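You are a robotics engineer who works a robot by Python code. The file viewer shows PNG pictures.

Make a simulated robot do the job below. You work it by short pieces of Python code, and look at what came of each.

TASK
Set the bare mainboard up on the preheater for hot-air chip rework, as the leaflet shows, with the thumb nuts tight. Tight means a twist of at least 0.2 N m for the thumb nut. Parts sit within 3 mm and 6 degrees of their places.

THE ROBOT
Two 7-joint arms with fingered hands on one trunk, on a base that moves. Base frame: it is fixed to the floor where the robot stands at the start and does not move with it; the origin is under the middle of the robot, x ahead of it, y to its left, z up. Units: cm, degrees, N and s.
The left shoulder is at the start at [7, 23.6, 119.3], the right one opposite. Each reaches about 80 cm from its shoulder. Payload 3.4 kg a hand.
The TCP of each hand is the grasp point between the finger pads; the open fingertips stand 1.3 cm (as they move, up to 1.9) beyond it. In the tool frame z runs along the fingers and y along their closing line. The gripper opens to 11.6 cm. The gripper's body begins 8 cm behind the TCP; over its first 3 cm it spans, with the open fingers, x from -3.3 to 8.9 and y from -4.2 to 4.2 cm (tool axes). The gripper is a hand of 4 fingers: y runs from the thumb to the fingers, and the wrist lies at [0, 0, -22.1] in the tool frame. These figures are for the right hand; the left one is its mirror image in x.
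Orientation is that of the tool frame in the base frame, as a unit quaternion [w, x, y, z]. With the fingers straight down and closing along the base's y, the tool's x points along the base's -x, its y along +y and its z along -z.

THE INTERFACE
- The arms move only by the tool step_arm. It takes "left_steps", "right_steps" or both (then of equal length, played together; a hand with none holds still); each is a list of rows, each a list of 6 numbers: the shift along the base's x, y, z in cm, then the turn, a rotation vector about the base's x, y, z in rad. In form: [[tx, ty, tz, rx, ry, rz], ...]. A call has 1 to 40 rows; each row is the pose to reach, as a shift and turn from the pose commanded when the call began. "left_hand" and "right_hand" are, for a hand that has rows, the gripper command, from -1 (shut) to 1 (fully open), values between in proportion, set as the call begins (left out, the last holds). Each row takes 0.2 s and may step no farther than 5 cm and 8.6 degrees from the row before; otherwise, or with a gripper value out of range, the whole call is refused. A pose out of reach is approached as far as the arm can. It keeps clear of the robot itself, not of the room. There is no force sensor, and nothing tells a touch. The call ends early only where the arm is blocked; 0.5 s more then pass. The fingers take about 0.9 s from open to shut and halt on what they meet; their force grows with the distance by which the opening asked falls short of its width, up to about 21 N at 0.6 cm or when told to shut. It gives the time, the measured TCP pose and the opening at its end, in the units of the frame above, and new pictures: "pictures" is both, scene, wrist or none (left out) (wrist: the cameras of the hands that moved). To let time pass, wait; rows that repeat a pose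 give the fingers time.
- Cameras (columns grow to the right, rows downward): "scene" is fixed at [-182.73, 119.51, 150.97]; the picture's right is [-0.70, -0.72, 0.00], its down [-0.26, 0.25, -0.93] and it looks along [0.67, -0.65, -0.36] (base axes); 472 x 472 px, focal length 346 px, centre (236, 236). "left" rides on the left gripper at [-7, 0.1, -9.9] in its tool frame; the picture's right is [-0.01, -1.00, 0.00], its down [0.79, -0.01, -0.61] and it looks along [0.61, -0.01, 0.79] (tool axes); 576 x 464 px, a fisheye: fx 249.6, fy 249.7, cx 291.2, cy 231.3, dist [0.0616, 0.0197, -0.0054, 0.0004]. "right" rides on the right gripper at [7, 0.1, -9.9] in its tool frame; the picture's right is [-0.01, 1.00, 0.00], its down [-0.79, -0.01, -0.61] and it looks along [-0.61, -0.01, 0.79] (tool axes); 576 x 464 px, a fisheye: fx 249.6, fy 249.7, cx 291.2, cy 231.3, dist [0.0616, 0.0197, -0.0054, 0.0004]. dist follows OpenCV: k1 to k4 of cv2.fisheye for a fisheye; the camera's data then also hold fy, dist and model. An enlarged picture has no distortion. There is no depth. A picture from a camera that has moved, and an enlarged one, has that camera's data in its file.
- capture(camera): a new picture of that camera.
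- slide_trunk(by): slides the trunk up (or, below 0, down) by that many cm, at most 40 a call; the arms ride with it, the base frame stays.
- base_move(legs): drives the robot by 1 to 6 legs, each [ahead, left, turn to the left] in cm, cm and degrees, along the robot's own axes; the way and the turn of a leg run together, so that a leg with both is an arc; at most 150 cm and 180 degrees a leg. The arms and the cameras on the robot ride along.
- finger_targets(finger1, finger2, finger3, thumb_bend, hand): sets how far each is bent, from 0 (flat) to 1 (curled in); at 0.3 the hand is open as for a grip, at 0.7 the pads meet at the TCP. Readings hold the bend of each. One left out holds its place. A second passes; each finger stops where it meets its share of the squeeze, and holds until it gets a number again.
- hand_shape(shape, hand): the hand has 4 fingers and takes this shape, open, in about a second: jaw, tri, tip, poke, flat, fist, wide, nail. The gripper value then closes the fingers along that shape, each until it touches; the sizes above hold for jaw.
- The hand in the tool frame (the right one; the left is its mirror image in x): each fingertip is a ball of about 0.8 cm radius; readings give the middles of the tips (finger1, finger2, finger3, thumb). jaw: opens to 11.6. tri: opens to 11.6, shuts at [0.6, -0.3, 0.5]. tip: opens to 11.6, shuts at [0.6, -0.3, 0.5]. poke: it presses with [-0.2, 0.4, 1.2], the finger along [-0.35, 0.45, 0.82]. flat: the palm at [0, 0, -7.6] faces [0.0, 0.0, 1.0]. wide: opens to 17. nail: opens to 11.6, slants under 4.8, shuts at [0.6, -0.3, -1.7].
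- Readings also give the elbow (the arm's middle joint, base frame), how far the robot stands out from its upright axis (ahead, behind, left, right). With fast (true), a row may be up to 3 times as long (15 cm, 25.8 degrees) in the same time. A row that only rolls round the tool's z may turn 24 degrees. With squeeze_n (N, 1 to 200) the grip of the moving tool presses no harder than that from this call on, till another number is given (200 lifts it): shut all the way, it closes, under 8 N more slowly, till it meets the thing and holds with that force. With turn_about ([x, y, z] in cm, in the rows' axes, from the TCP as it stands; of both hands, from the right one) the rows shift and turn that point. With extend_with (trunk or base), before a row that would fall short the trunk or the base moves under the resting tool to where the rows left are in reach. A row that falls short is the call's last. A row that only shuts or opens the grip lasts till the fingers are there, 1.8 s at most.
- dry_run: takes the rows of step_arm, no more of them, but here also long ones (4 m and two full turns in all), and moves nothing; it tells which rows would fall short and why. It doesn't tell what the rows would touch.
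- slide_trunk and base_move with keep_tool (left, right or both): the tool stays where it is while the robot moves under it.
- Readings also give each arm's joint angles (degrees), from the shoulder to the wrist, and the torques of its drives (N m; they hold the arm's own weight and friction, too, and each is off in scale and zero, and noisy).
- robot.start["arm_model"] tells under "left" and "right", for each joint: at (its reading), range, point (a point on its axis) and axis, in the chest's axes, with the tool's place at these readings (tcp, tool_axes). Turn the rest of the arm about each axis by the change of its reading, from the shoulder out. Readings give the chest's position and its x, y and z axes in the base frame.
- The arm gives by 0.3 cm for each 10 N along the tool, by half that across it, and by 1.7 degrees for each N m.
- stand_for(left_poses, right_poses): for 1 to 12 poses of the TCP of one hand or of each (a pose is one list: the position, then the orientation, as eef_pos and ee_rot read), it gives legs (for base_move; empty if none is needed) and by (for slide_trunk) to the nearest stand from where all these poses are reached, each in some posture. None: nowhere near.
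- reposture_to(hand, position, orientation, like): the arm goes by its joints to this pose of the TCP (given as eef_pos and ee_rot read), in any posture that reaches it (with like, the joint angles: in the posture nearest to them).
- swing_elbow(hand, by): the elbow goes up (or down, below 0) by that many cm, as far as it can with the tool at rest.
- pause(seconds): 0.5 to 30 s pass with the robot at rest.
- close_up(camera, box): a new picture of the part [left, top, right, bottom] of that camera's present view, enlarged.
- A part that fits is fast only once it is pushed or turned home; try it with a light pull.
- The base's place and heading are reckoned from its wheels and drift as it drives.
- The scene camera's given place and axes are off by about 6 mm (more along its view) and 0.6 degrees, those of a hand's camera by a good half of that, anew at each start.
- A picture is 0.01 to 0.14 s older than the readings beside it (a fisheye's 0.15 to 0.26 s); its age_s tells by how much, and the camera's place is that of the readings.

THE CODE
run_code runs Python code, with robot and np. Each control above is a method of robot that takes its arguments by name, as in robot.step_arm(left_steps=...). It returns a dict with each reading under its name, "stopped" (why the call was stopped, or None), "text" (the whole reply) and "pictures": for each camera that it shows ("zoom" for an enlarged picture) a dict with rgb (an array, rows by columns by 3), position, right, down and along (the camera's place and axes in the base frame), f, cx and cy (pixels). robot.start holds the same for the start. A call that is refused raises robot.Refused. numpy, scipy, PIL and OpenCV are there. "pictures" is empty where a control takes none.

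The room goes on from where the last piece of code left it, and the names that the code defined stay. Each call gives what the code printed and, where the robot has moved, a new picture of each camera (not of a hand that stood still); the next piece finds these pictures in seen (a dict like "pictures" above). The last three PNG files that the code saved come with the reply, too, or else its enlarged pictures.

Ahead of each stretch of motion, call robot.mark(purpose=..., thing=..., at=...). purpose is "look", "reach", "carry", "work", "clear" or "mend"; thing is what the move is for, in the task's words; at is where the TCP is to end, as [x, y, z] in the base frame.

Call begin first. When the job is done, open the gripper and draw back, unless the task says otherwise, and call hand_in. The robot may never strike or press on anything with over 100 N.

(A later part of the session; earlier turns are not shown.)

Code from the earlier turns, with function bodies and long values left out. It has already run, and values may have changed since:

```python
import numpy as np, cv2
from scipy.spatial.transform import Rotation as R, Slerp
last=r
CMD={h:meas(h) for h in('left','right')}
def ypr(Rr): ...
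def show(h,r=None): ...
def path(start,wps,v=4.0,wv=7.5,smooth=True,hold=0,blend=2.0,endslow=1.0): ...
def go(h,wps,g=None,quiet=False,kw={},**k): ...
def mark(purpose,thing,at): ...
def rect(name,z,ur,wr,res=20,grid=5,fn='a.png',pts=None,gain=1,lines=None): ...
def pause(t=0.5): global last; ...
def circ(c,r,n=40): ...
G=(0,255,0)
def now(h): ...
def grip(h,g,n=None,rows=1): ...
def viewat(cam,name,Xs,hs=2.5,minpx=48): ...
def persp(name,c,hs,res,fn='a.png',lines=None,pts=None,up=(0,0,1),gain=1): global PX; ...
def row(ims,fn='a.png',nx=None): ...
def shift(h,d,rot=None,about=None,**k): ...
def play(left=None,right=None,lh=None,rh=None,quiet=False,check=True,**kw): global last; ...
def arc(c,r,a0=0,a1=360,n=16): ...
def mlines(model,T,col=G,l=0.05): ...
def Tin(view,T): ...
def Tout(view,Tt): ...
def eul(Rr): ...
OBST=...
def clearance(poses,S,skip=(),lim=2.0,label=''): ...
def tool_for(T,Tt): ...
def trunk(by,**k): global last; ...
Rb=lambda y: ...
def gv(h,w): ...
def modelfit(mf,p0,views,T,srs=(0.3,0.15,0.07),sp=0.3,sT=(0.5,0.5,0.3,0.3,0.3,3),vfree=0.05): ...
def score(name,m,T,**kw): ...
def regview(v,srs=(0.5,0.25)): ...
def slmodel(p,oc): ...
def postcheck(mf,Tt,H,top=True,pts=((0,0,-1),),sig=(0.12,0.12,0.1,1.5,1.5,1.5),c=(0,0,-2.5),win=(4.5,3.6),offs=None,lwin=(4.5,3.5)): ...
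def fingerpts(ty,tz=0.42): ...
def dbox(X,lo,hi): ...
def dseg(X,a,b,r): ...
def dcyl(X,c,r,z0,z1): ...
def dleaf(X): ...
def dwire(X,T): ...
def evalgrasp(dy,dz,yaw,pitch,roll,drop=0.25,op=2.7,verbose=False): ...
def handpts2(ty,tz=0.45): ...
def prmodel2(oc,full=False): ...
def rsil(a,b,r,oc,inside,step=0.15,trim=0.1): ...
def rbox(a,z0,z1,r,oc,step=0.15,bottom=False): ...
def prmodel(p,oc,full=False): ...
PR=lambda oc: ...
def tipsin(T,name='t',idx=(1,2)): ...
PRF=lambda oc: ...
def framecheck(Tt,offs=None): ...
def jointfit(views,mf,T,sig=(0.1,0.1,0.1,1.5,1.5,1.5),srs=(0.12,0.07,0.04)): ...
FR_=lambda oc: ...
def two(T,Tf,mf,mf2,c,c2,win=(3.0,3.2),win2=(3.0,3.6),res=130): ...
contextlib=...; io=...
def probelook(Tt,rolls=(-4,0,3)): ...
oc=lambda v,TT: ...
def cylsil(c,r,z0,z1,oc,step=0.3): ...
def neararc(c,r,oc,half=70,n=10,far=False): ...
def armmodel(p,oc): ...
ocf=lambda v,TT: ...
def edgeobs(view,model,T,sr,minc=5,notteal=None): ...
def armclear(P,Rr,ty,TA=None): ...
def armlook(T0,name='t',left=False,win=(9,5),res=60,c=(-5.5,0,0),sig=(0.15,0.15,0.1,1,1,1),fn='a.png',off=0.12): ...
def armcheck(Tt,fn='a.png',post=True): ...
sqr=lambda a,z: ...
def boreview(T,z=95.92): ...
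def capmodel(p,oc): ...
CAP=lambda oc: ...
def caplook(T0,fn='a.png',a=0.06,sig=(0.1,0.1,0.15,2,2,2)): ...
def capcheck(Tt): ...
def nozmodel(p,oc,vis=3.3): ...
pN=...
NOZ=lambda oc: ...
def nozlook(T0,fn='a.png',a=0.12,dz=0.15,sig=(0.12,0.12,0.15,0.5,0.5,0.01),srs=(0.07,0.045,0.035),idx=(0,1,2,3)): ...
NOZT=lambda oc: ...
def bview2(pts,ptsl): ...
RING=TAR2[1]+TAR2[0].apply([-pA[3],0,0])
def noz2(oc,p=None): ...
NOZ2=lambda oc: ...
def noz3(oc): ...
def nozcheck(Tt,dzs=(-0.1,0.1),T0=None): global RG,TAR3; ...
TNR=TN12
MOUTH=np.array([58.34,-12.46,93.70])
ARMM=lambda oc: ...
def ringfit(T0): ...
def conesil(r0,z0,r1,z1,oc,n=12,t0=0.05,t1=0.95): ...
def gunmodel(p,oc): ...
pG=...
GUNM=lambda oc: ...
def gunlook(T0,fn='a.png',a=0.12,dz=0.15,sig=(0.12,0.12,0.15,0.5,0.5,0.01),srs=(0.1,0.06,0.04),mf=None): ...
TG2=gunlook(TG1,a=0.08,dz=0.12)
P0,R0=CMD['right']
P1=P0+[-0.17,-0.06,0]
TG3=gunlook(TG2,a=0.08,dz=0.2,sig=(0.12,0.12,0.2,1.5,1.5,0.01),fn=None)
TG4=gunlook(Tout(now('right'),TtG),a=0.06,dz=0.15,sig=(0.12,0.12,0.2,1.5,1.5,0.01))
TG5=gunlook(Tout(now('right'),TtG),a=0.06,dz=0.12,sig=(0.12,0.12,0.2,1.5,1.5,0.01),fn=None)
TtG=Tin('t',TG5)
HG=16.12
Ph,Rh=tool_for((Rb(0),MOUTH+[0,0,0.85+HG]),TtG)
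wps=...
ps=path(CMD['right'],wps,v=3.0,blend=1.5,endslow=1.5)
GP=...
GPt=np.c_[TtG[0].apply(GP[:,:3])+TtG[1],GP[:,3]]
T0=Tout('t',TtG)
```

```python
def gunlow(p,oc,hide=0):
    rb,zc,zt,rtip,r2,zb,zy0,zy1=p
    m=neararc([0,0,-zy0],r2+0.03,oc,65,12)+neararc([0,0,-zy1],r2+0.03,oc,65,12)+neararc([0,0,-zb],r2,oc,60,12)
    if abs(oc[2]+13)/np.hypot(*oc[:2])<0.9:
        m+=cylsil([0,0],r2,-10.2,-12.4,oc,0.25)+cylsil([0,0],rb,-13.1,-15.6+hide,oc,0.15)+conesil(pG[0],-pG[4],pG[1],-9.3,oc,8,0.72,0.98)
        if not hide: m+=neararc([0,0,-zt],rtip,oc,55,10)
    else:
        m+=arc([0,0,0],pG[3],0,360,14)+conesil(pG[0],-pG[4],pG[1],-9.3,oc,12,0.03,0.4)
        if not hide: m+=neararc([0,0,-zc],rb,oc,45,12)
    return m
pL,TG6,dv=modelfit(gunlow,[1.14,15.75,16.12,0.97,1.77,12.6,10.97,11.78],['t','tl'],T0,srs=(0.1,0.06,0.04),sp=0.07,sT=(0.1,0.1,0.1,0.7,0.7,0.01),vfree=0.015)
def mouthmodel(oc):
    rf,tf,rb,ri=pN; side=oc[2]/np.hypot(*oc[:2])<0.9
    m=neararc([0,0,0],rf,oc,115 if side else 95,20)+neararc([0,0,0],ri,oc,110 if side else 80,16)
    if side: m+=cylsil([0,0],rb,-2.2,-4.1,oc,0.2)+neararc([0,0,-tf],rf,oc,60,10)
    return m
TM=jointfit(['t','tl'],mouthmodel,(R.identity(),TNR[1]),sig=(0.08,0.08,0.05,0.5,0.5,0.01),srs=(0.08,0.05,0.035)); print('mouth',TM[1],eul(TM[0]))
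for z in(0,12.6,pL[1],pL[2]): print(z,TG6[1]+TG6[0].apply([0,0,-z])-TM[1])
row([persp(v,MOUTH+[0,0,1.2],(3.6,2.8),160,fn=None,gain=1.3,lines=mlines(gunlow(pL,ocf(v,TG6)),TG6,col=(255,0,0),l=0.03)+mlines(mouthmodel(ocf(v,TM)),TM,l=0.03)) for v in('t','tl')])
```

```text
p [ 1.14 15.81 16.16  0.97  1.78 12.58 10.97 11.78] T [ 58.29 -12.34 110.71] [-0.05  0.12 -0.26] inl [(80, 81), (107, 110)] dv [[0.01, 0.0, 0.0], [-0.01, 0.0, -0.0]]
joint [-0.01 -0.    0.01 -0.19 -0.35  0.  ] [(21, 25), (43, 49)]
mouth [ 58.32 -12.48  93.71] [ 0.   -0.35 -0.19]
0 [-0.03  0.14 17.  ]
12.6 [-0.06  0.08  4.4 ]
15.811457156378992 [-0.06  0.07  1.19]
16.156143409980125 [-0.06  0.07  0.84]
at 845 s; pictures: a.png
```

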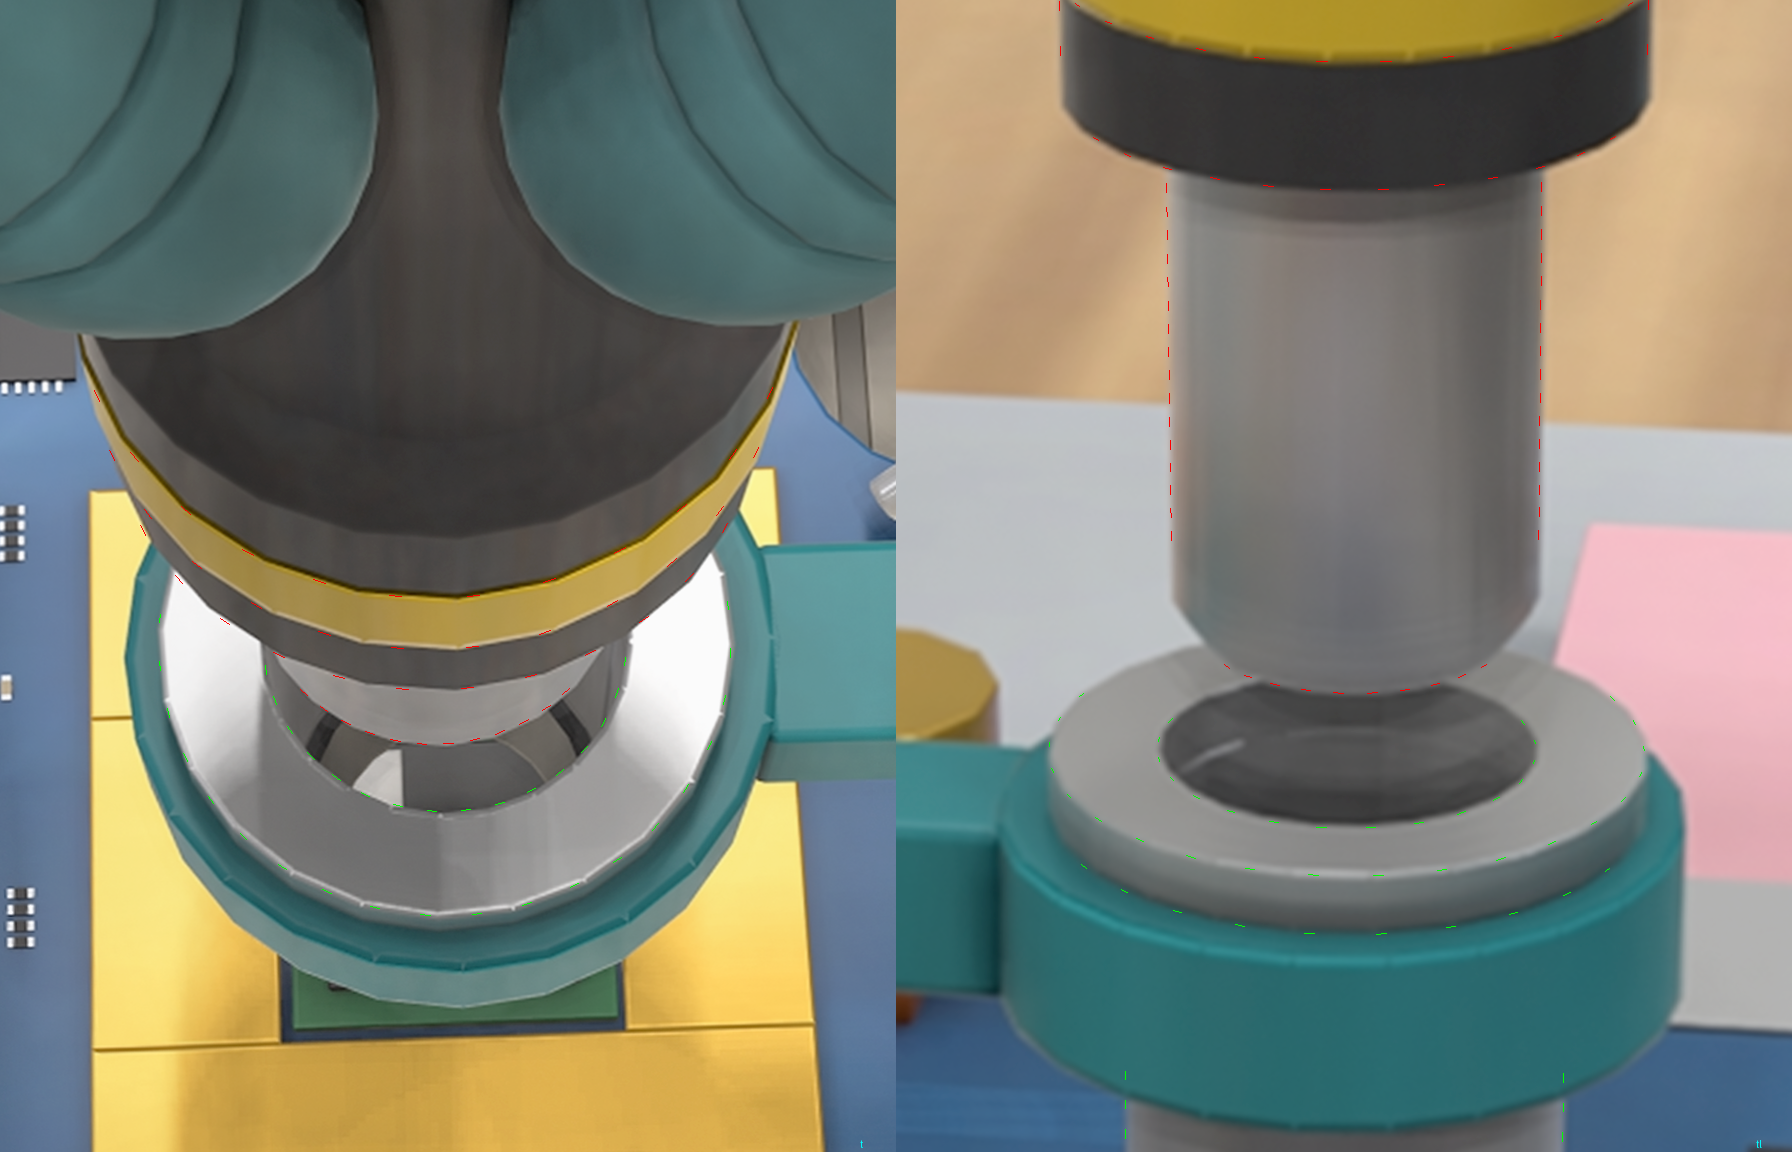

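```python
TtG=Tin('t',TG6)
go('right',[shift('right',[0.04,-0.07,-0.66])],v=0.35)
def guncheck(Tt,hide=0,dzs=(0,)):
    global TM
    T0=Tout(now('right'),Tt)
    bview2([T0[1]-[0,0,z] for z in(0,4,8,12,16)]+[RING,RING+[3,0,0]],[T0[1]-[0,0,z] for z in(8,12,15.5)]+[RING,RING-[0,0,3],RING+[4,0,0]])
    T0=Tout('t',Tt); mf=lambda oc:gunlow(pL,oc,hide); best=[]
    for dz in dzs:
        with contextlib.redirect_stdout(io.StringIO()): T=jointfit(['t','tl'],mf,(T0[0],T0[1]+[0,0,dz]),sig=(0.1,0.1,0.1,0.8,0.8,0.01),srs=(0.1,0.06,0.04))
        best.append((sum(score(v,mf(ocf(v,T)),T) for v in('t','tl')),T))
    best.sort(key=lambda x:-x[0]); s,T=best[0]
    TM=jointfit(['t','tl'],mouthmodel,TM,sig=(0.08,0.08,0.05,0.7,0.7,0.01),srs=(0.08,0.05,0.035)); print('mouth',TM[1],eul(TM[0]))
    print(s,'>>> tip',T[1]+T[0].apply([0,0,-pL[2]])-TM[1],'collar',T[1]+T[0].apply([0,0,-pL[5]])-TM[1],eul(T[0]),'in tool',Tin('t',T)[1])
    row([persp(v,MOUTH+[0,0,0.6],(3.8,2.8),140,fn=None,gain=1.3,lines=mlines(mf(ocf(v,T)),T,col=(255,0,0),l=0.03)+mlines(mouthmodel(ocf(v,TM)),TM,l=0.03)) for v in('t','tl')]); return T
TG7=guncheck(TtG)
```

```text
t=845.8 right: p=[ 58.37 -12.65 104.72] ypr=[90.33 -0.1   0.2 ] dcmd=[ 0.03 -0.23 -0.05] drot=[0.11 0.21 0.25] w=0.91 q=[48.8, 59.6, -82.4, 136.7, -124.6, 85.8, 122.9] tq=[7.12, 2.44, 4.44, 2.94, -0.03, -0.14, -0.13] stop=None
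objfit 21/21 rms 0.007
t offset [-0.04 -0.26 -0.03] [ 0.78 -0.1   0.08]
objfit 20/20 rms 0.013
tl offset [ 0.13 -0.15  0.08] [ 0.69 -0.01  0.07]
joint [-0.01 -0.    0.   -0.28 -0.23 -0.  ] [(18, 24), (44, 49)]
mouth [ 58.31 -12.48  93.71] [ 0.   -0.58 -0.47]
166 >>> tip [0.11 0.04 0.15] collar [0.11 0.07 3.73] [ 0.05  0.01 -0.41] in tool [ 0.02 -0.06 -5.19]
at 846 s; pictures: scene, right, a.png
```

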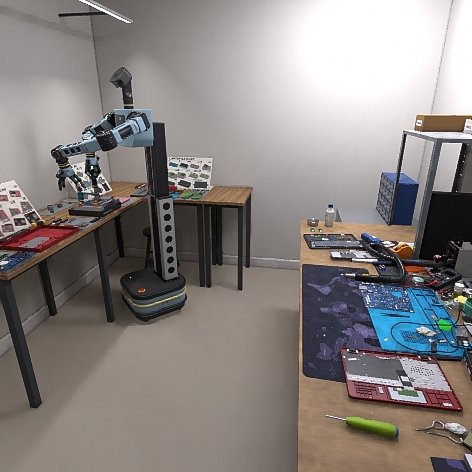

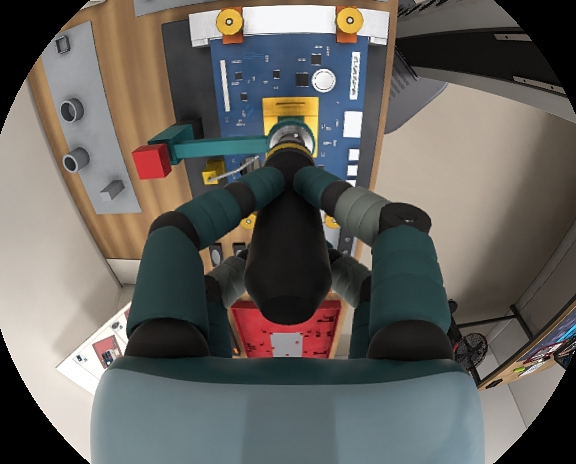

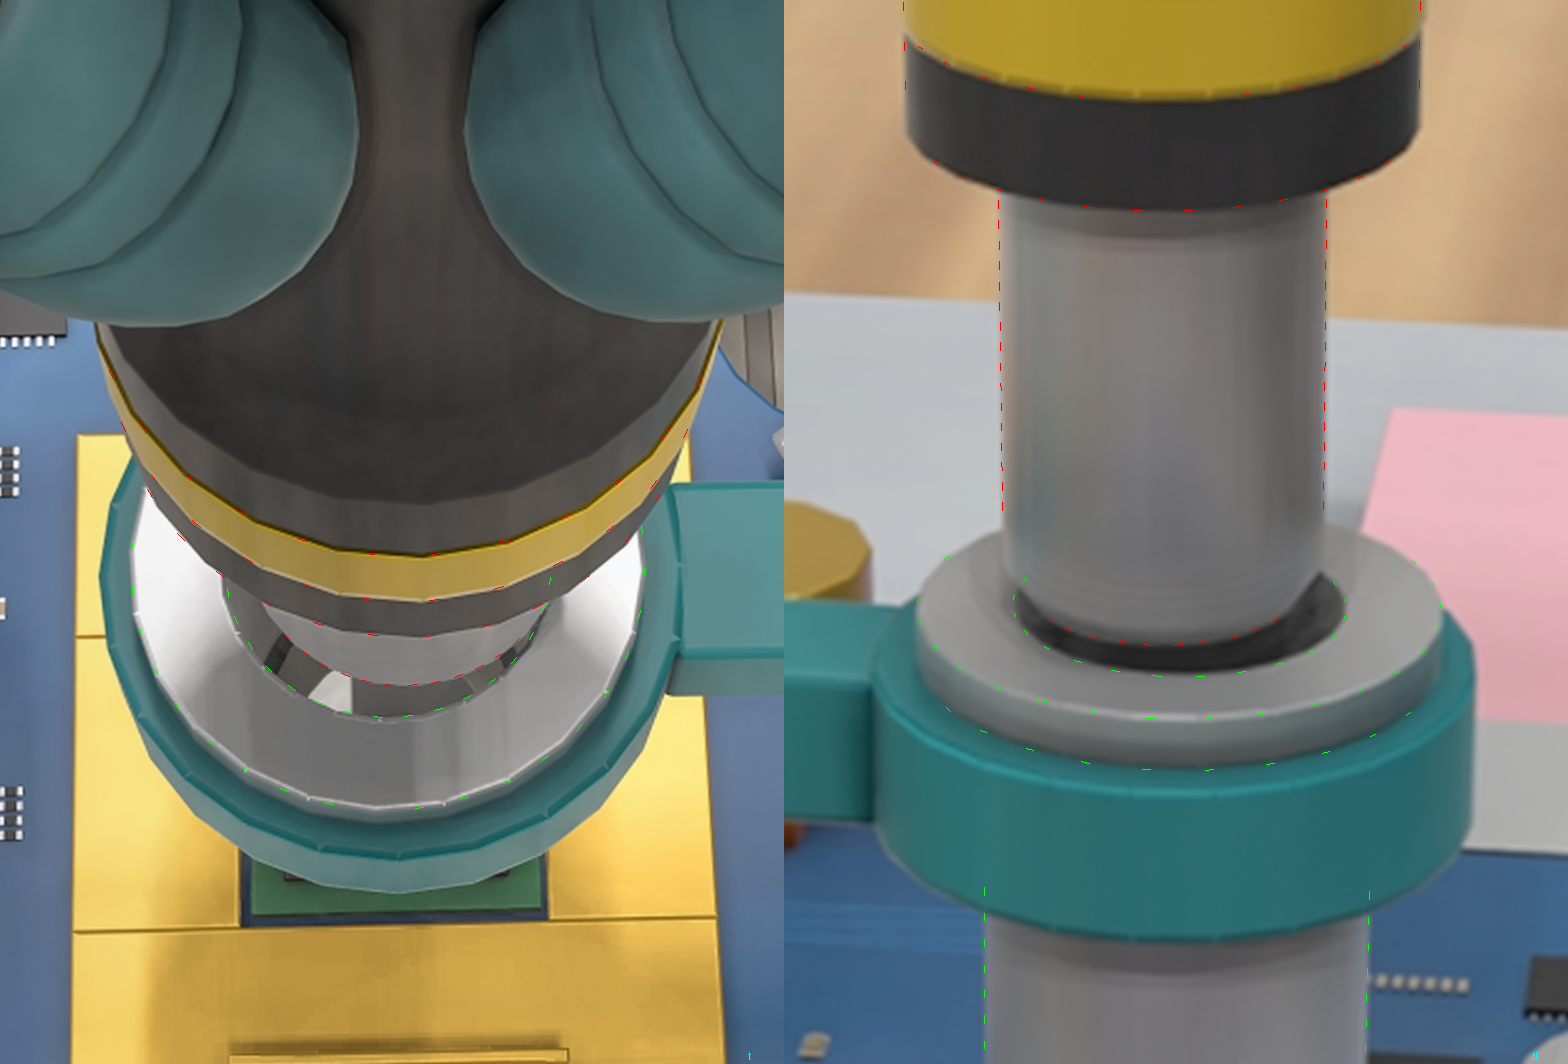

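```python
TtG=Tin('t',TG7); P0,R0=CMD['right']
play(right=[(P0+[-0.08,-0.03,-0.08],R0),(P0+[-0.1,-0.04,-0.22],R0),(P0+[-0.1,-0.04,-0.33],R0)])
TG8=guncheck(TtG)
```

```text
t=846.7 right: p=[ 58.23 -12.53 104.5 ] ypr=[90.33 -0.1   0.2 ] dcmd=[-0.01 -0.07  0.06] drot=[0.11 0.21 0.25] w=0.91 q=[48.5, 59.4, -82.6, 136.5, -125.0, 85.7, 123.0] tq=[7.21, 2.21, 4.31, 2.5, -0.06, -0.21, -0.1] stop=None
objfit 21/21 rms 0.005
t offset [ 0.02  0.02 -0.07] [ 0.78 -0.01  0.01]
objfit 20/20 rms 0.013
tl offset [ 0.14 -0.16  0.08] [ 0.69 -0.02  0.07]
joint [-0.   -0.01 -0.   -0.21 -0.05 -0.  ] [(18, 26), (46, 48)]
mouth [ 58.31 -12.49  93.71] [ 0.01 -0.63 -0.68]
157 >>> tip [-0.01 -0.02 -0.06] collar [-0.    0.    3.52] [ 0.08  0.14 -0.31] in tool [ 0.05 -0.05 -5.21]
at 847 s; pictures: scene, a.png
```

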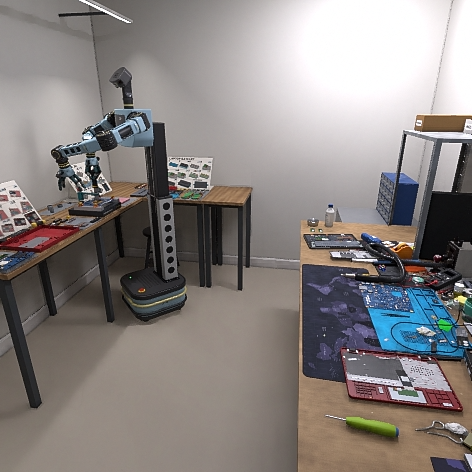

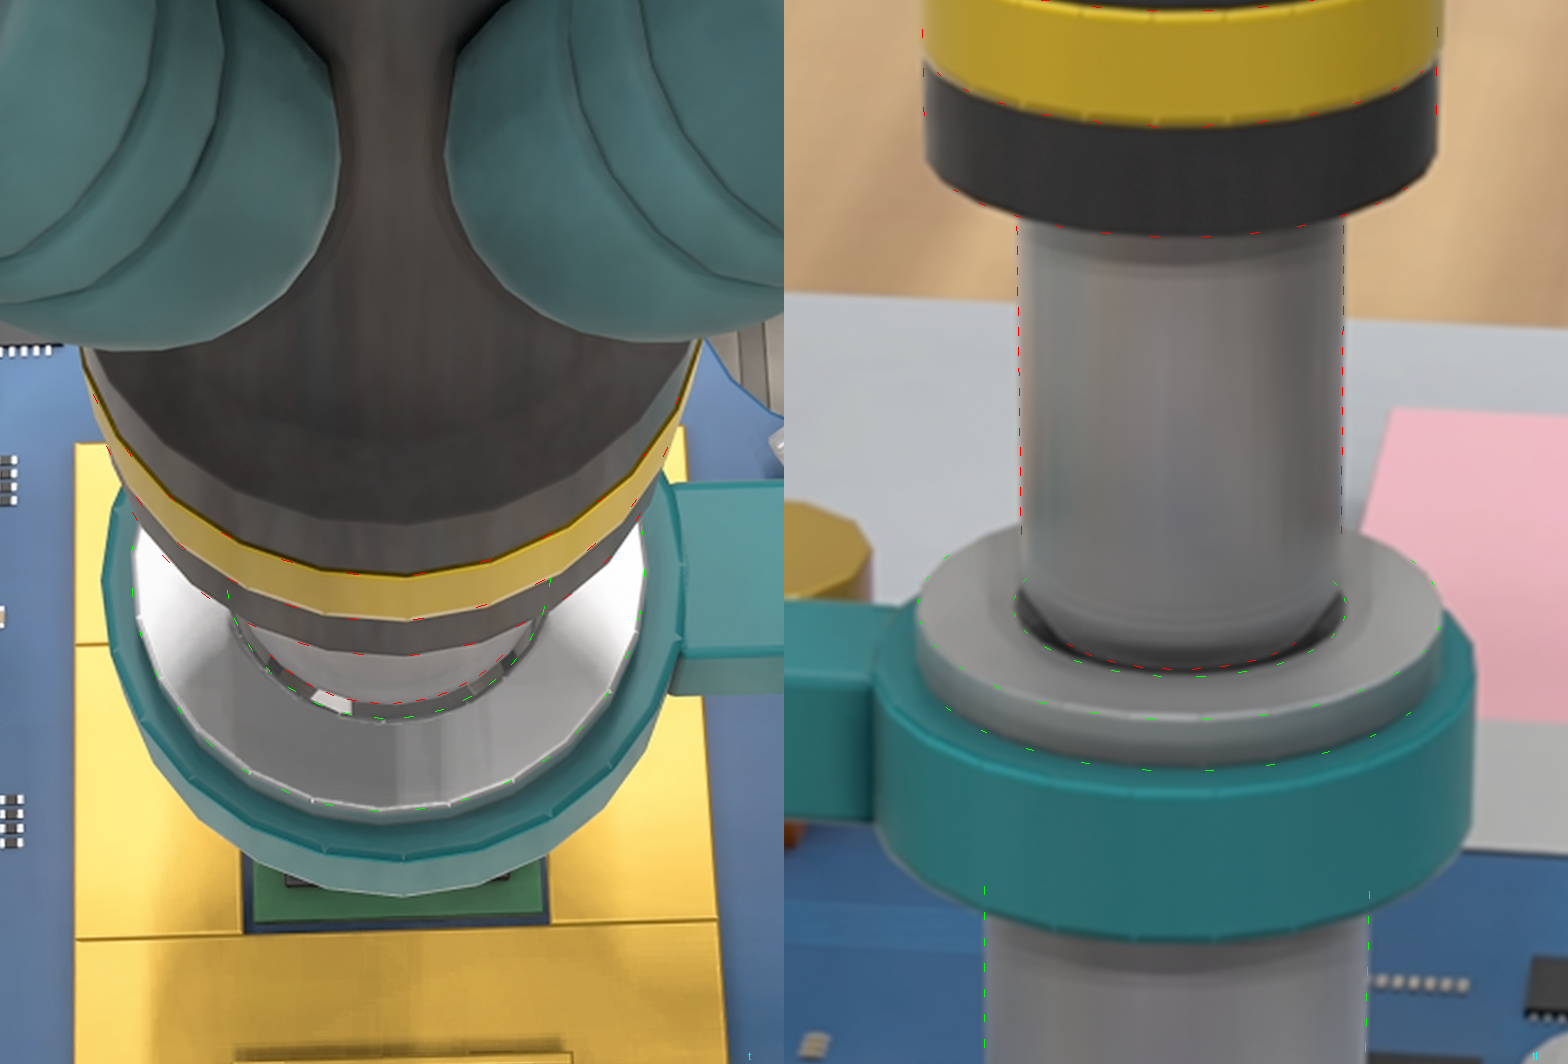

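```python
TtG=Tin('t',TG8)
go('right',[shift('right',[-0.01,0.02,-1.2])],v=0.4)
TG9=guncheck(TtG,hide=1.2,dzs=(0,0.3,0.8)); print(last['right_fingertips'])
```

```text
t=848.3 right: p=[ 58.36 -12.6  103.2 ] ypr=[90.33 -0.1   0.2 ] dcmd=[ 0.13 -0.15 -0.04] drot=[0.11 0.21 0.25] w=0.91 q=[47.3, 58.9, -83.5, 134.8, -126.8, 84.1, 122.3] tq=[6.92, 2.46, 5.01, 3.04, 0.03, -0.04, -0.11] stop=None
objfit 20/20 rms 0.009
t offset [-0.01 -0.04 -0.01] [ 0.83 -0.08  0.1 ]
objfit 20/20 rms 0.014
tl offset [ 0.13 -0.15  0.08] [ 0.7  -0.01  0.07]
joint [ 0.01 -0.   -0.   -0.12  0.11 -0.  ] [(14, 21), (47, 49)]
mouth [ 58.32 -12.49  93.71] [ 0.01 -0.52 -0.8 ]
134 >>> tip [ 0.03 -0.04 -1.42] collar [ 0.05 -0.01  2.16] [ 0.11  0.29 -0.32] in tool [ 0.04 -0.08 -5.2 ]
[[1.9, 1.0, 0.43], [-1.87, 0.91, 0.28], [-1.93, -0.84, 0.4], [1.91, -0.99, 0.38]]
at 848 s; pictures: scene, right, a.png
```

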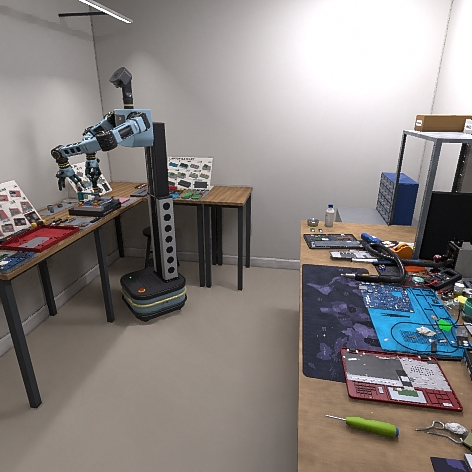

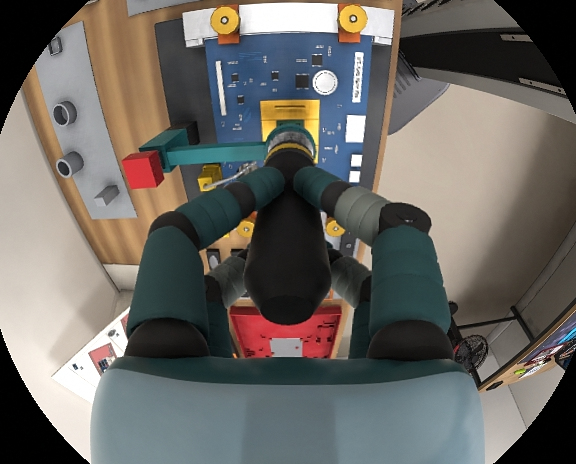

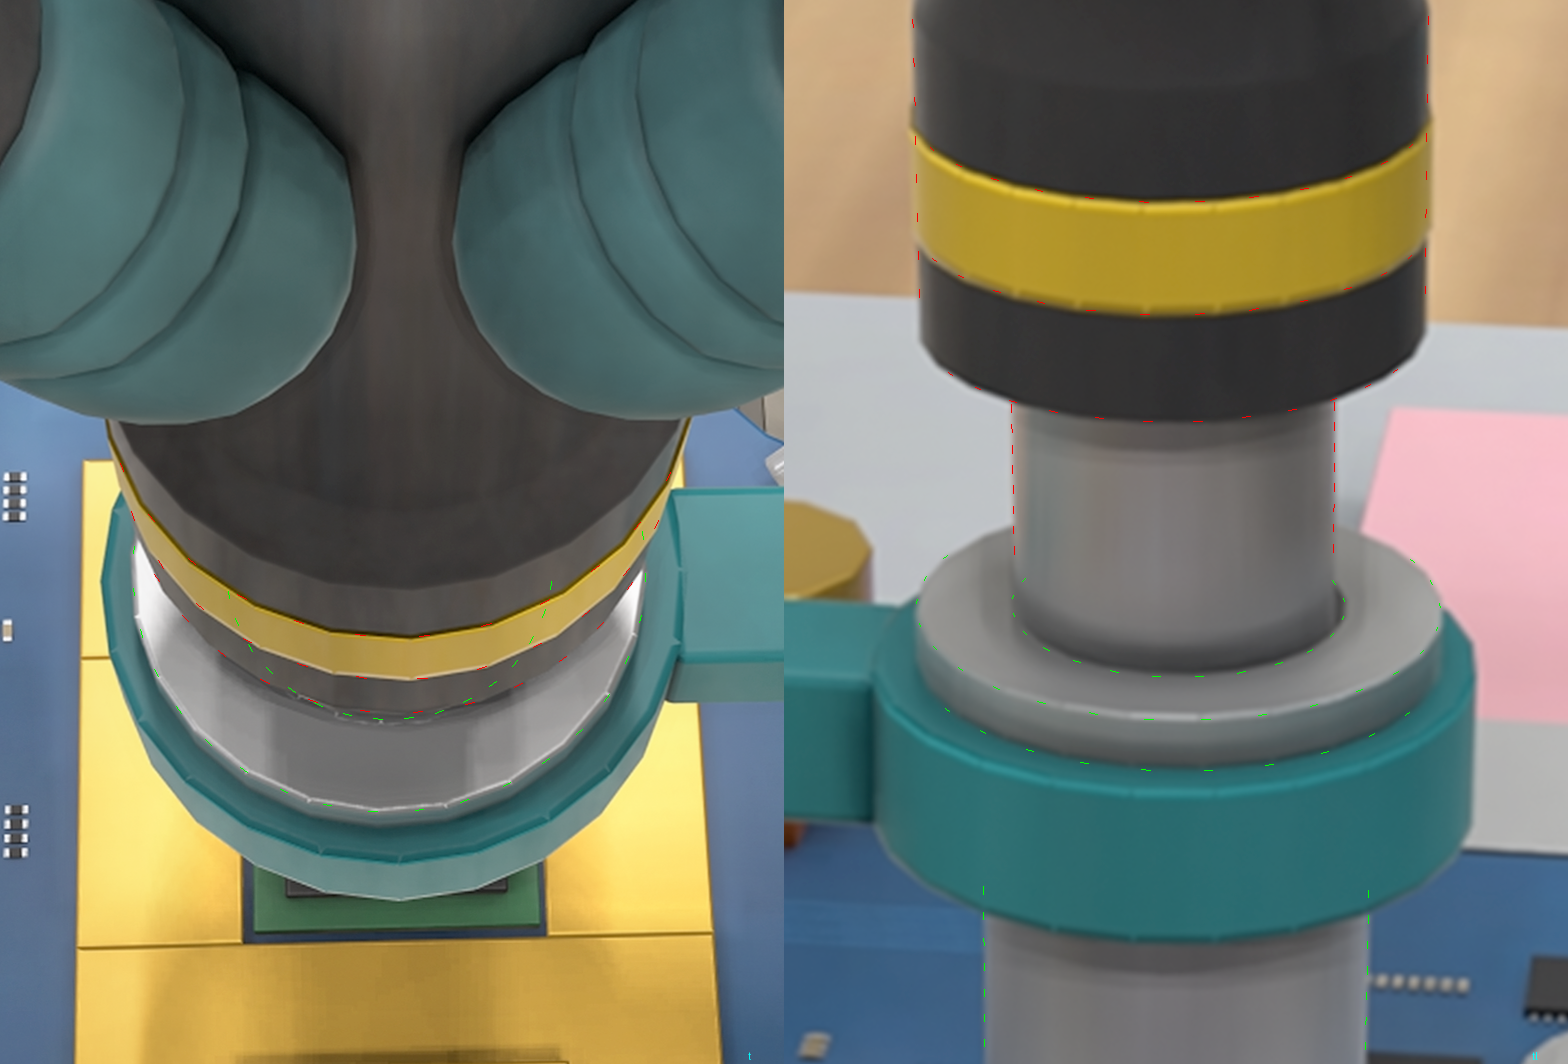

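```python
TtG=Tin('t',TG9)
go('right',[shift('right',[-0.05,0.02,-2.22])],v=0.6,endslow=1.5)
TG10=guncheck(TtG,hide=2.3,dzs=(0,0.2)); print(last['right_fingertips'])
```

```text
t=849.8 right: p=[ 58.19 -12.43 101.3 ] ypr=[90.33 -0.1   0.2 ] dcmd=[ 0.02 -0.01  0.28] drot=[0.11 0.21 0.25] w=0.91 q=[45.3, 57.7, -85.0, 131.9, -129.9, 81.9, 121.9] tq=[7.09, 2.56, 4.29, 2.61, -0.06, -0.14, -0.11] stop=None
objfit 20/20 rms 0.005
t offset [-0.02 -0.08 -0.13] [ 0.73 -0.2   0.04]
objfit 21/21 rms 0.013
tl offset [ 0.14 -0.14  0.08] [ 0.7  -0.01  0.06]
joint [ 0.02 -0.    0.04  0.17  0.05  0.  ] [(12, 20), (30, 34)]
mouth [ 58.34 -12.5   93.75] [ 0.   -0.47 -0.63]
114 >>> tip [ 0.01  0.02 -3.48] collar [0.   0.04 0.1 ] [ 0.03 -0.04 -0.4 ] in tool [ 0.05 -0.07 -5.21]
[[1.9, 1.0, 0.43], [-1.87, 0.91, 0.28], [-1.93, -0.84, 0.4], [1.91, -0.99, 0.38]]
at 850 s; pictures: scene, right, a.png
```

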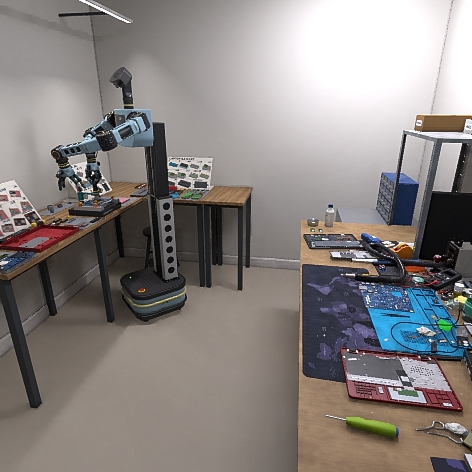

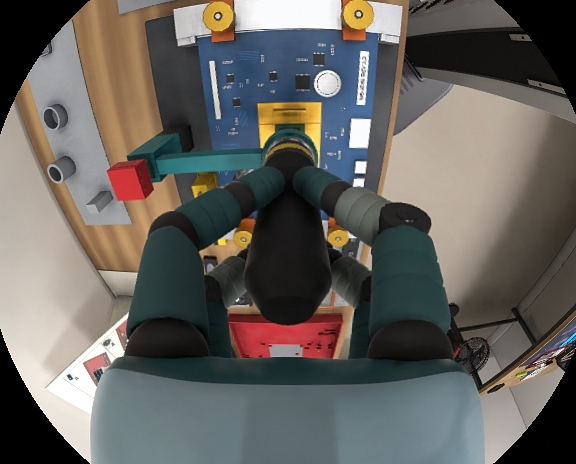

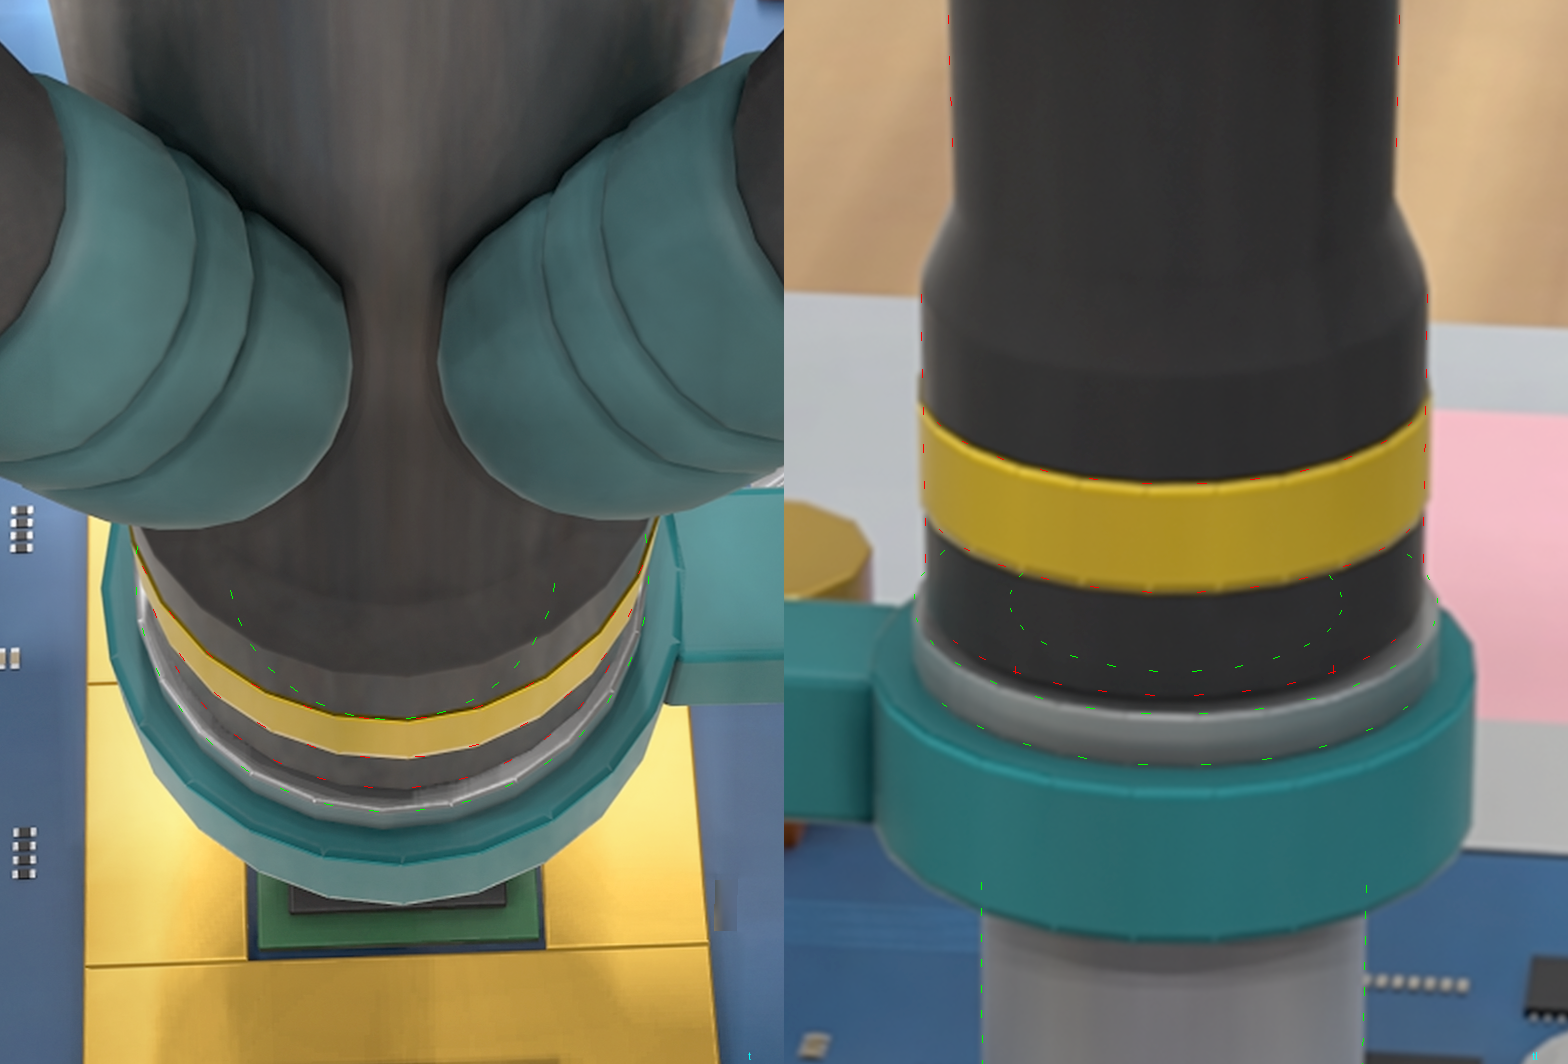

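```python
TtG=Tin('t',TG10)
go('right',[shift('right',[0,-0.02,-0.28])],v=0.3,quiet=True); show('right')
P0,R0=CMD['right']
mark('clear','hot-air gun',P0+[0,0,9])
play(right=[(P0,R0)]*3,rh=gv('right',4.5)); print(last['right_fingertips'])
TtG=Tin('t',TG10); TG11=guncheck((TtG[0],TtG[1]+[0,0,-0.1]),hide=2.3,dzs=(-0.1,0.1)); print(TG11[1])
```

```text
t=850.5 right: p=[ 58.18 -12.52 100.99] ypr=[90.33 -0.    0.  ] dcmd=[ 0.   -0.07  0.25] drot=[0.21 0.01 0.25] w=0.92 q=[45.2, 57.6, -85.0, 131.7, -130.0, 81.7, 121.8] tq=[5.94, 2.75, 2.91, 1.3, -0.02, -0.24, -0.13] stop=None
t=851.9 right: p=[ 58.32 -12.43 100.77] ypr=[90.33 -0.1   0.2 ] dcmd=[0.14 0.01 0.03] drot=[0.11 0.21 0.25] w=4.57 q=[44.9, 57.5, -85.2, 131.4, -130.3, 81.4, 121.8] tq=[7.68, 2.87, 4.12, 3.12, 0.04, -0.08, -0.08] stop=None
[[1.93, 3.0, 0.53], [-1.83, 3.01, 0.49], [-1.88, -3.06, 0.46], [1.78, -3.08, 0.38]]
objfit 23/23 rms 0.006
t offset [ 0.06 -0.22 -0.02] [ 0.64 -0.08 -0.09]
objfit 21/22 rms 0.013
tl offset [ 0.16 -0.15  0.07] [0.68 0.01 0.05]
joint [ 0.02  0.02 -0.   -0.09  0.02 -0.  ] [(9, 17), (31, 34)]
mouth [ 58.36 -12.48  93.75] [ 0.01 -0.45 -0.72]
134 >>> tip [-0.01  0.05 -3.62] collar [-0.03  0.06 -0.04] [-0.07 -0.46 -0.16] in tool [ 0.08  0.02 -5.59]
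[ 58.23 -12.38 106.28]
at 852 s; pictures: scene, right, a.png
```

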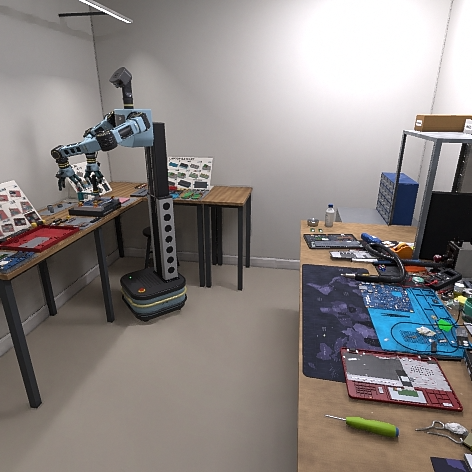

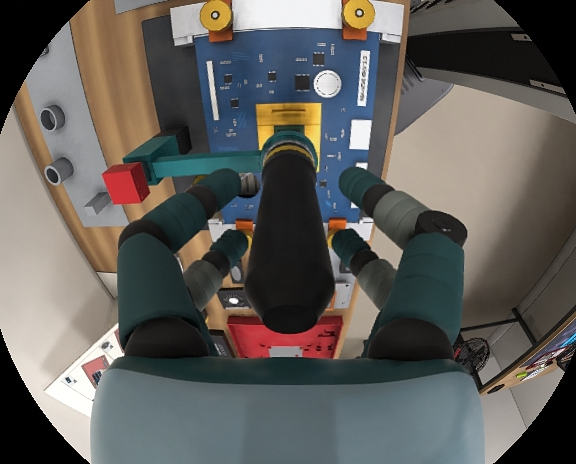

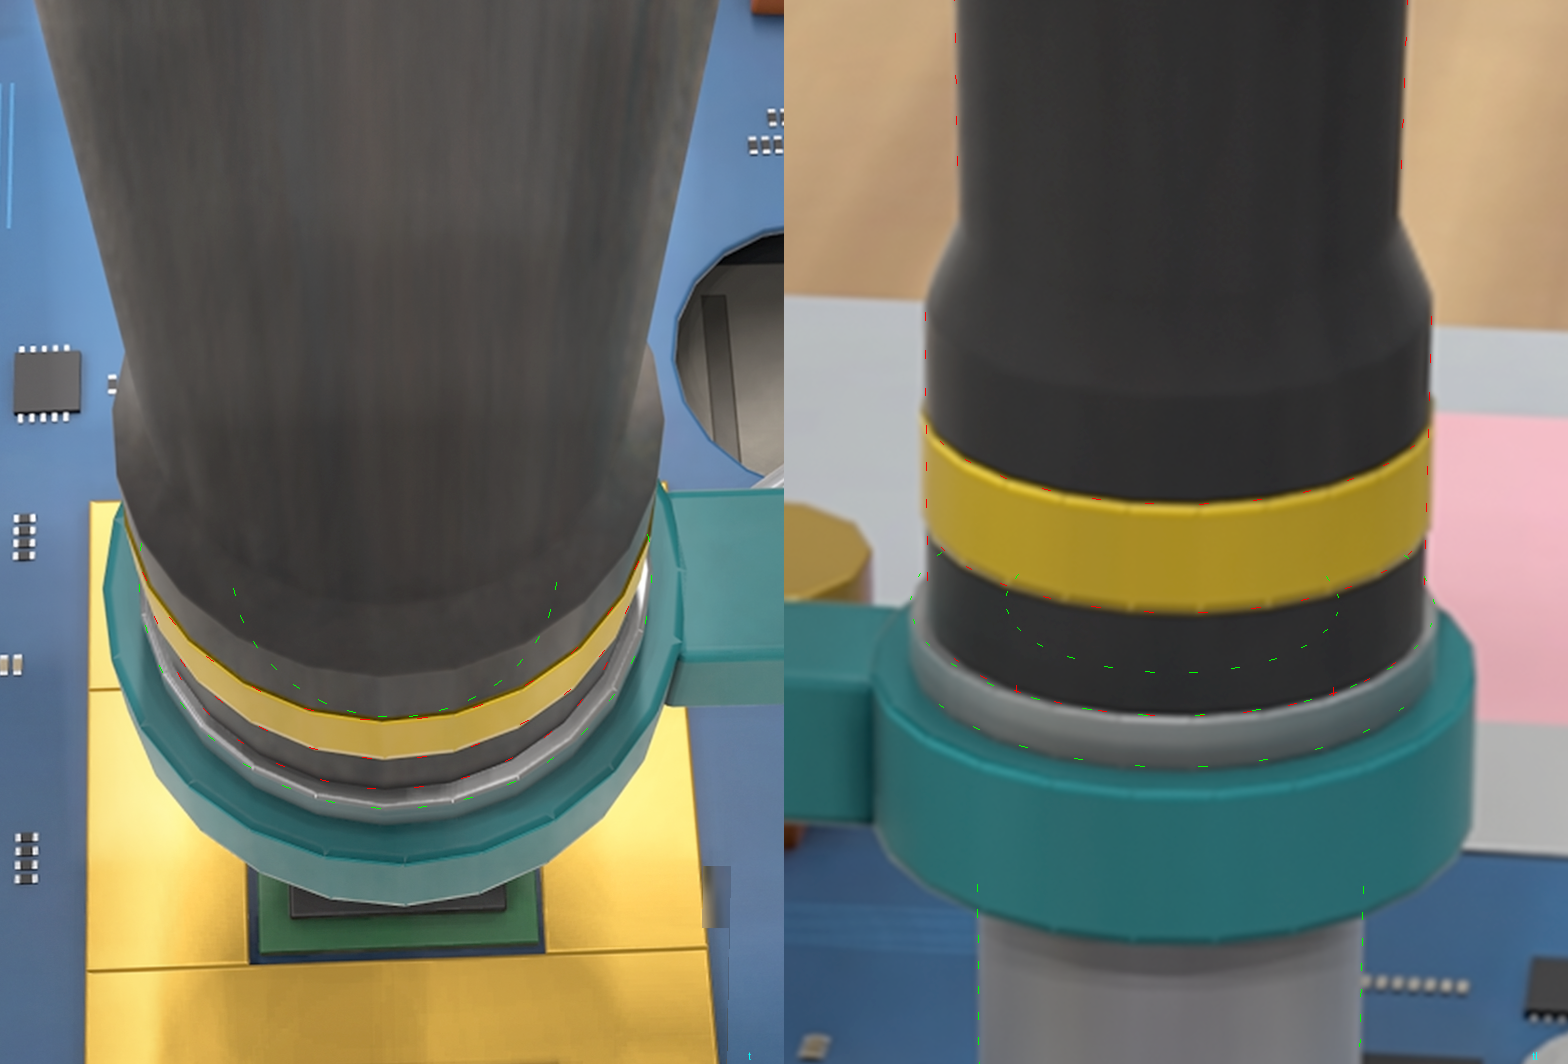

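```python
TGR=TG11; P0,R0=CMD['right']
wps=[(np.array([58.4,-11.3,106]),R0),(np.array([58,-7,112.]),R0),(np.array([49,-3,118.]),R0)]
ps=path(CMD['right'],wps,v=2.8)
for ty in(3.0,5.3):
    S=handpts2([ty,ty,-ty,-ty]); print(ty,[round(float((dcyl(r.apply(S[:,:3])+p,TGR[1],1.8,93,106.3)-S[:,3]).min()),1) for p,r in ps])
mark('clear','hot-air gun',ps[-1][0])
play(right=ps,rh=gv('right',10))
```

```text
3.0 [0.9, 0.6, 0.3, 1.1, 3.3, 5.2, 6.6, 8.4, 10.5, 12.1, 12.6]
5.3 [1.8, 2.7, 2.6, 3.0, 4.5, 6.0, 7.1, 8.5, 10.2, 11.6, 12.1]
t=854.6 right: p=[ 48.86  -3.07 117.94] ypr=[90.33 -0.15  0.05] dcmd=[-0.14 -0.07 -0.06] drot=[0.06 0.06 0.25] w=10.03 q=[75.2, 26.8, -80.5, 130.2, -98.5, 100.7, 147.3] tq=[10.46, -0.07, 5.92, 0.2, 0.14, -0.17, -0.13] stop=None
at 855 s; pictures: scene, right
```

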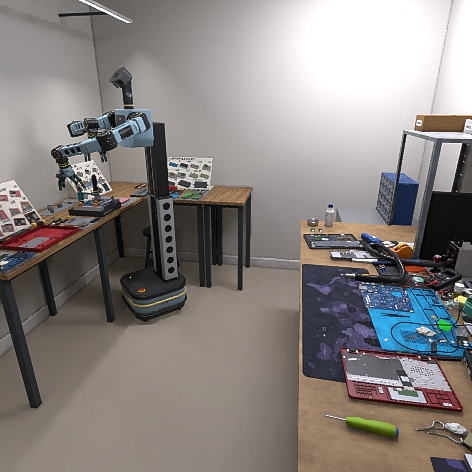

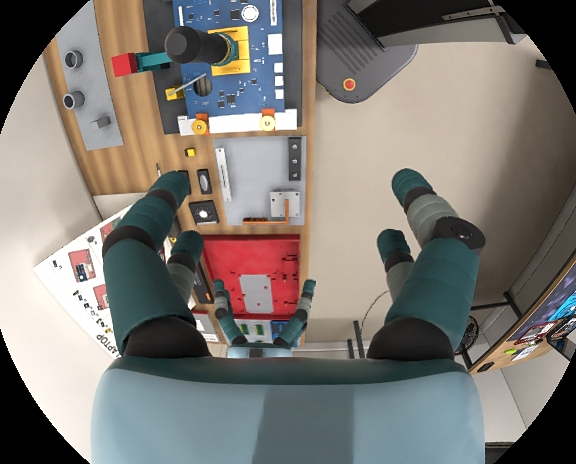

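```python
pts=[[u,w,87] for u in(51,58,65,71) for w in(-1,-7,-13,-19,-24)]+[[58.3,-12.4,z] for z in(92,98,104)]+[[70.5,-12.4,95]]
viewat('right','Rf',pts,hs=4,minpx=28); regview('Rf')
viewat('left','Lf',pts,hs=4,minpx=28); regview('Lf')
persp('Lf',[60,-12,92],(15.5,16),55,fn='a.png',gain=1.2)
rect('Rf',87,(47,75),(-22,2),50,grid=0,fn='b.png',gain=1.2)
```

```text
objfit 26/26 rms 0.008
Rf offset [-0.37  0.02  0.23] [0.67 0.05 0.05]
objfit 22/22 rms 0.013
Lf offset [ 0.06 -0.13 -0.01] [0.7  0.01 0.09]
at 855 s; pictures: a.png, b.png
```

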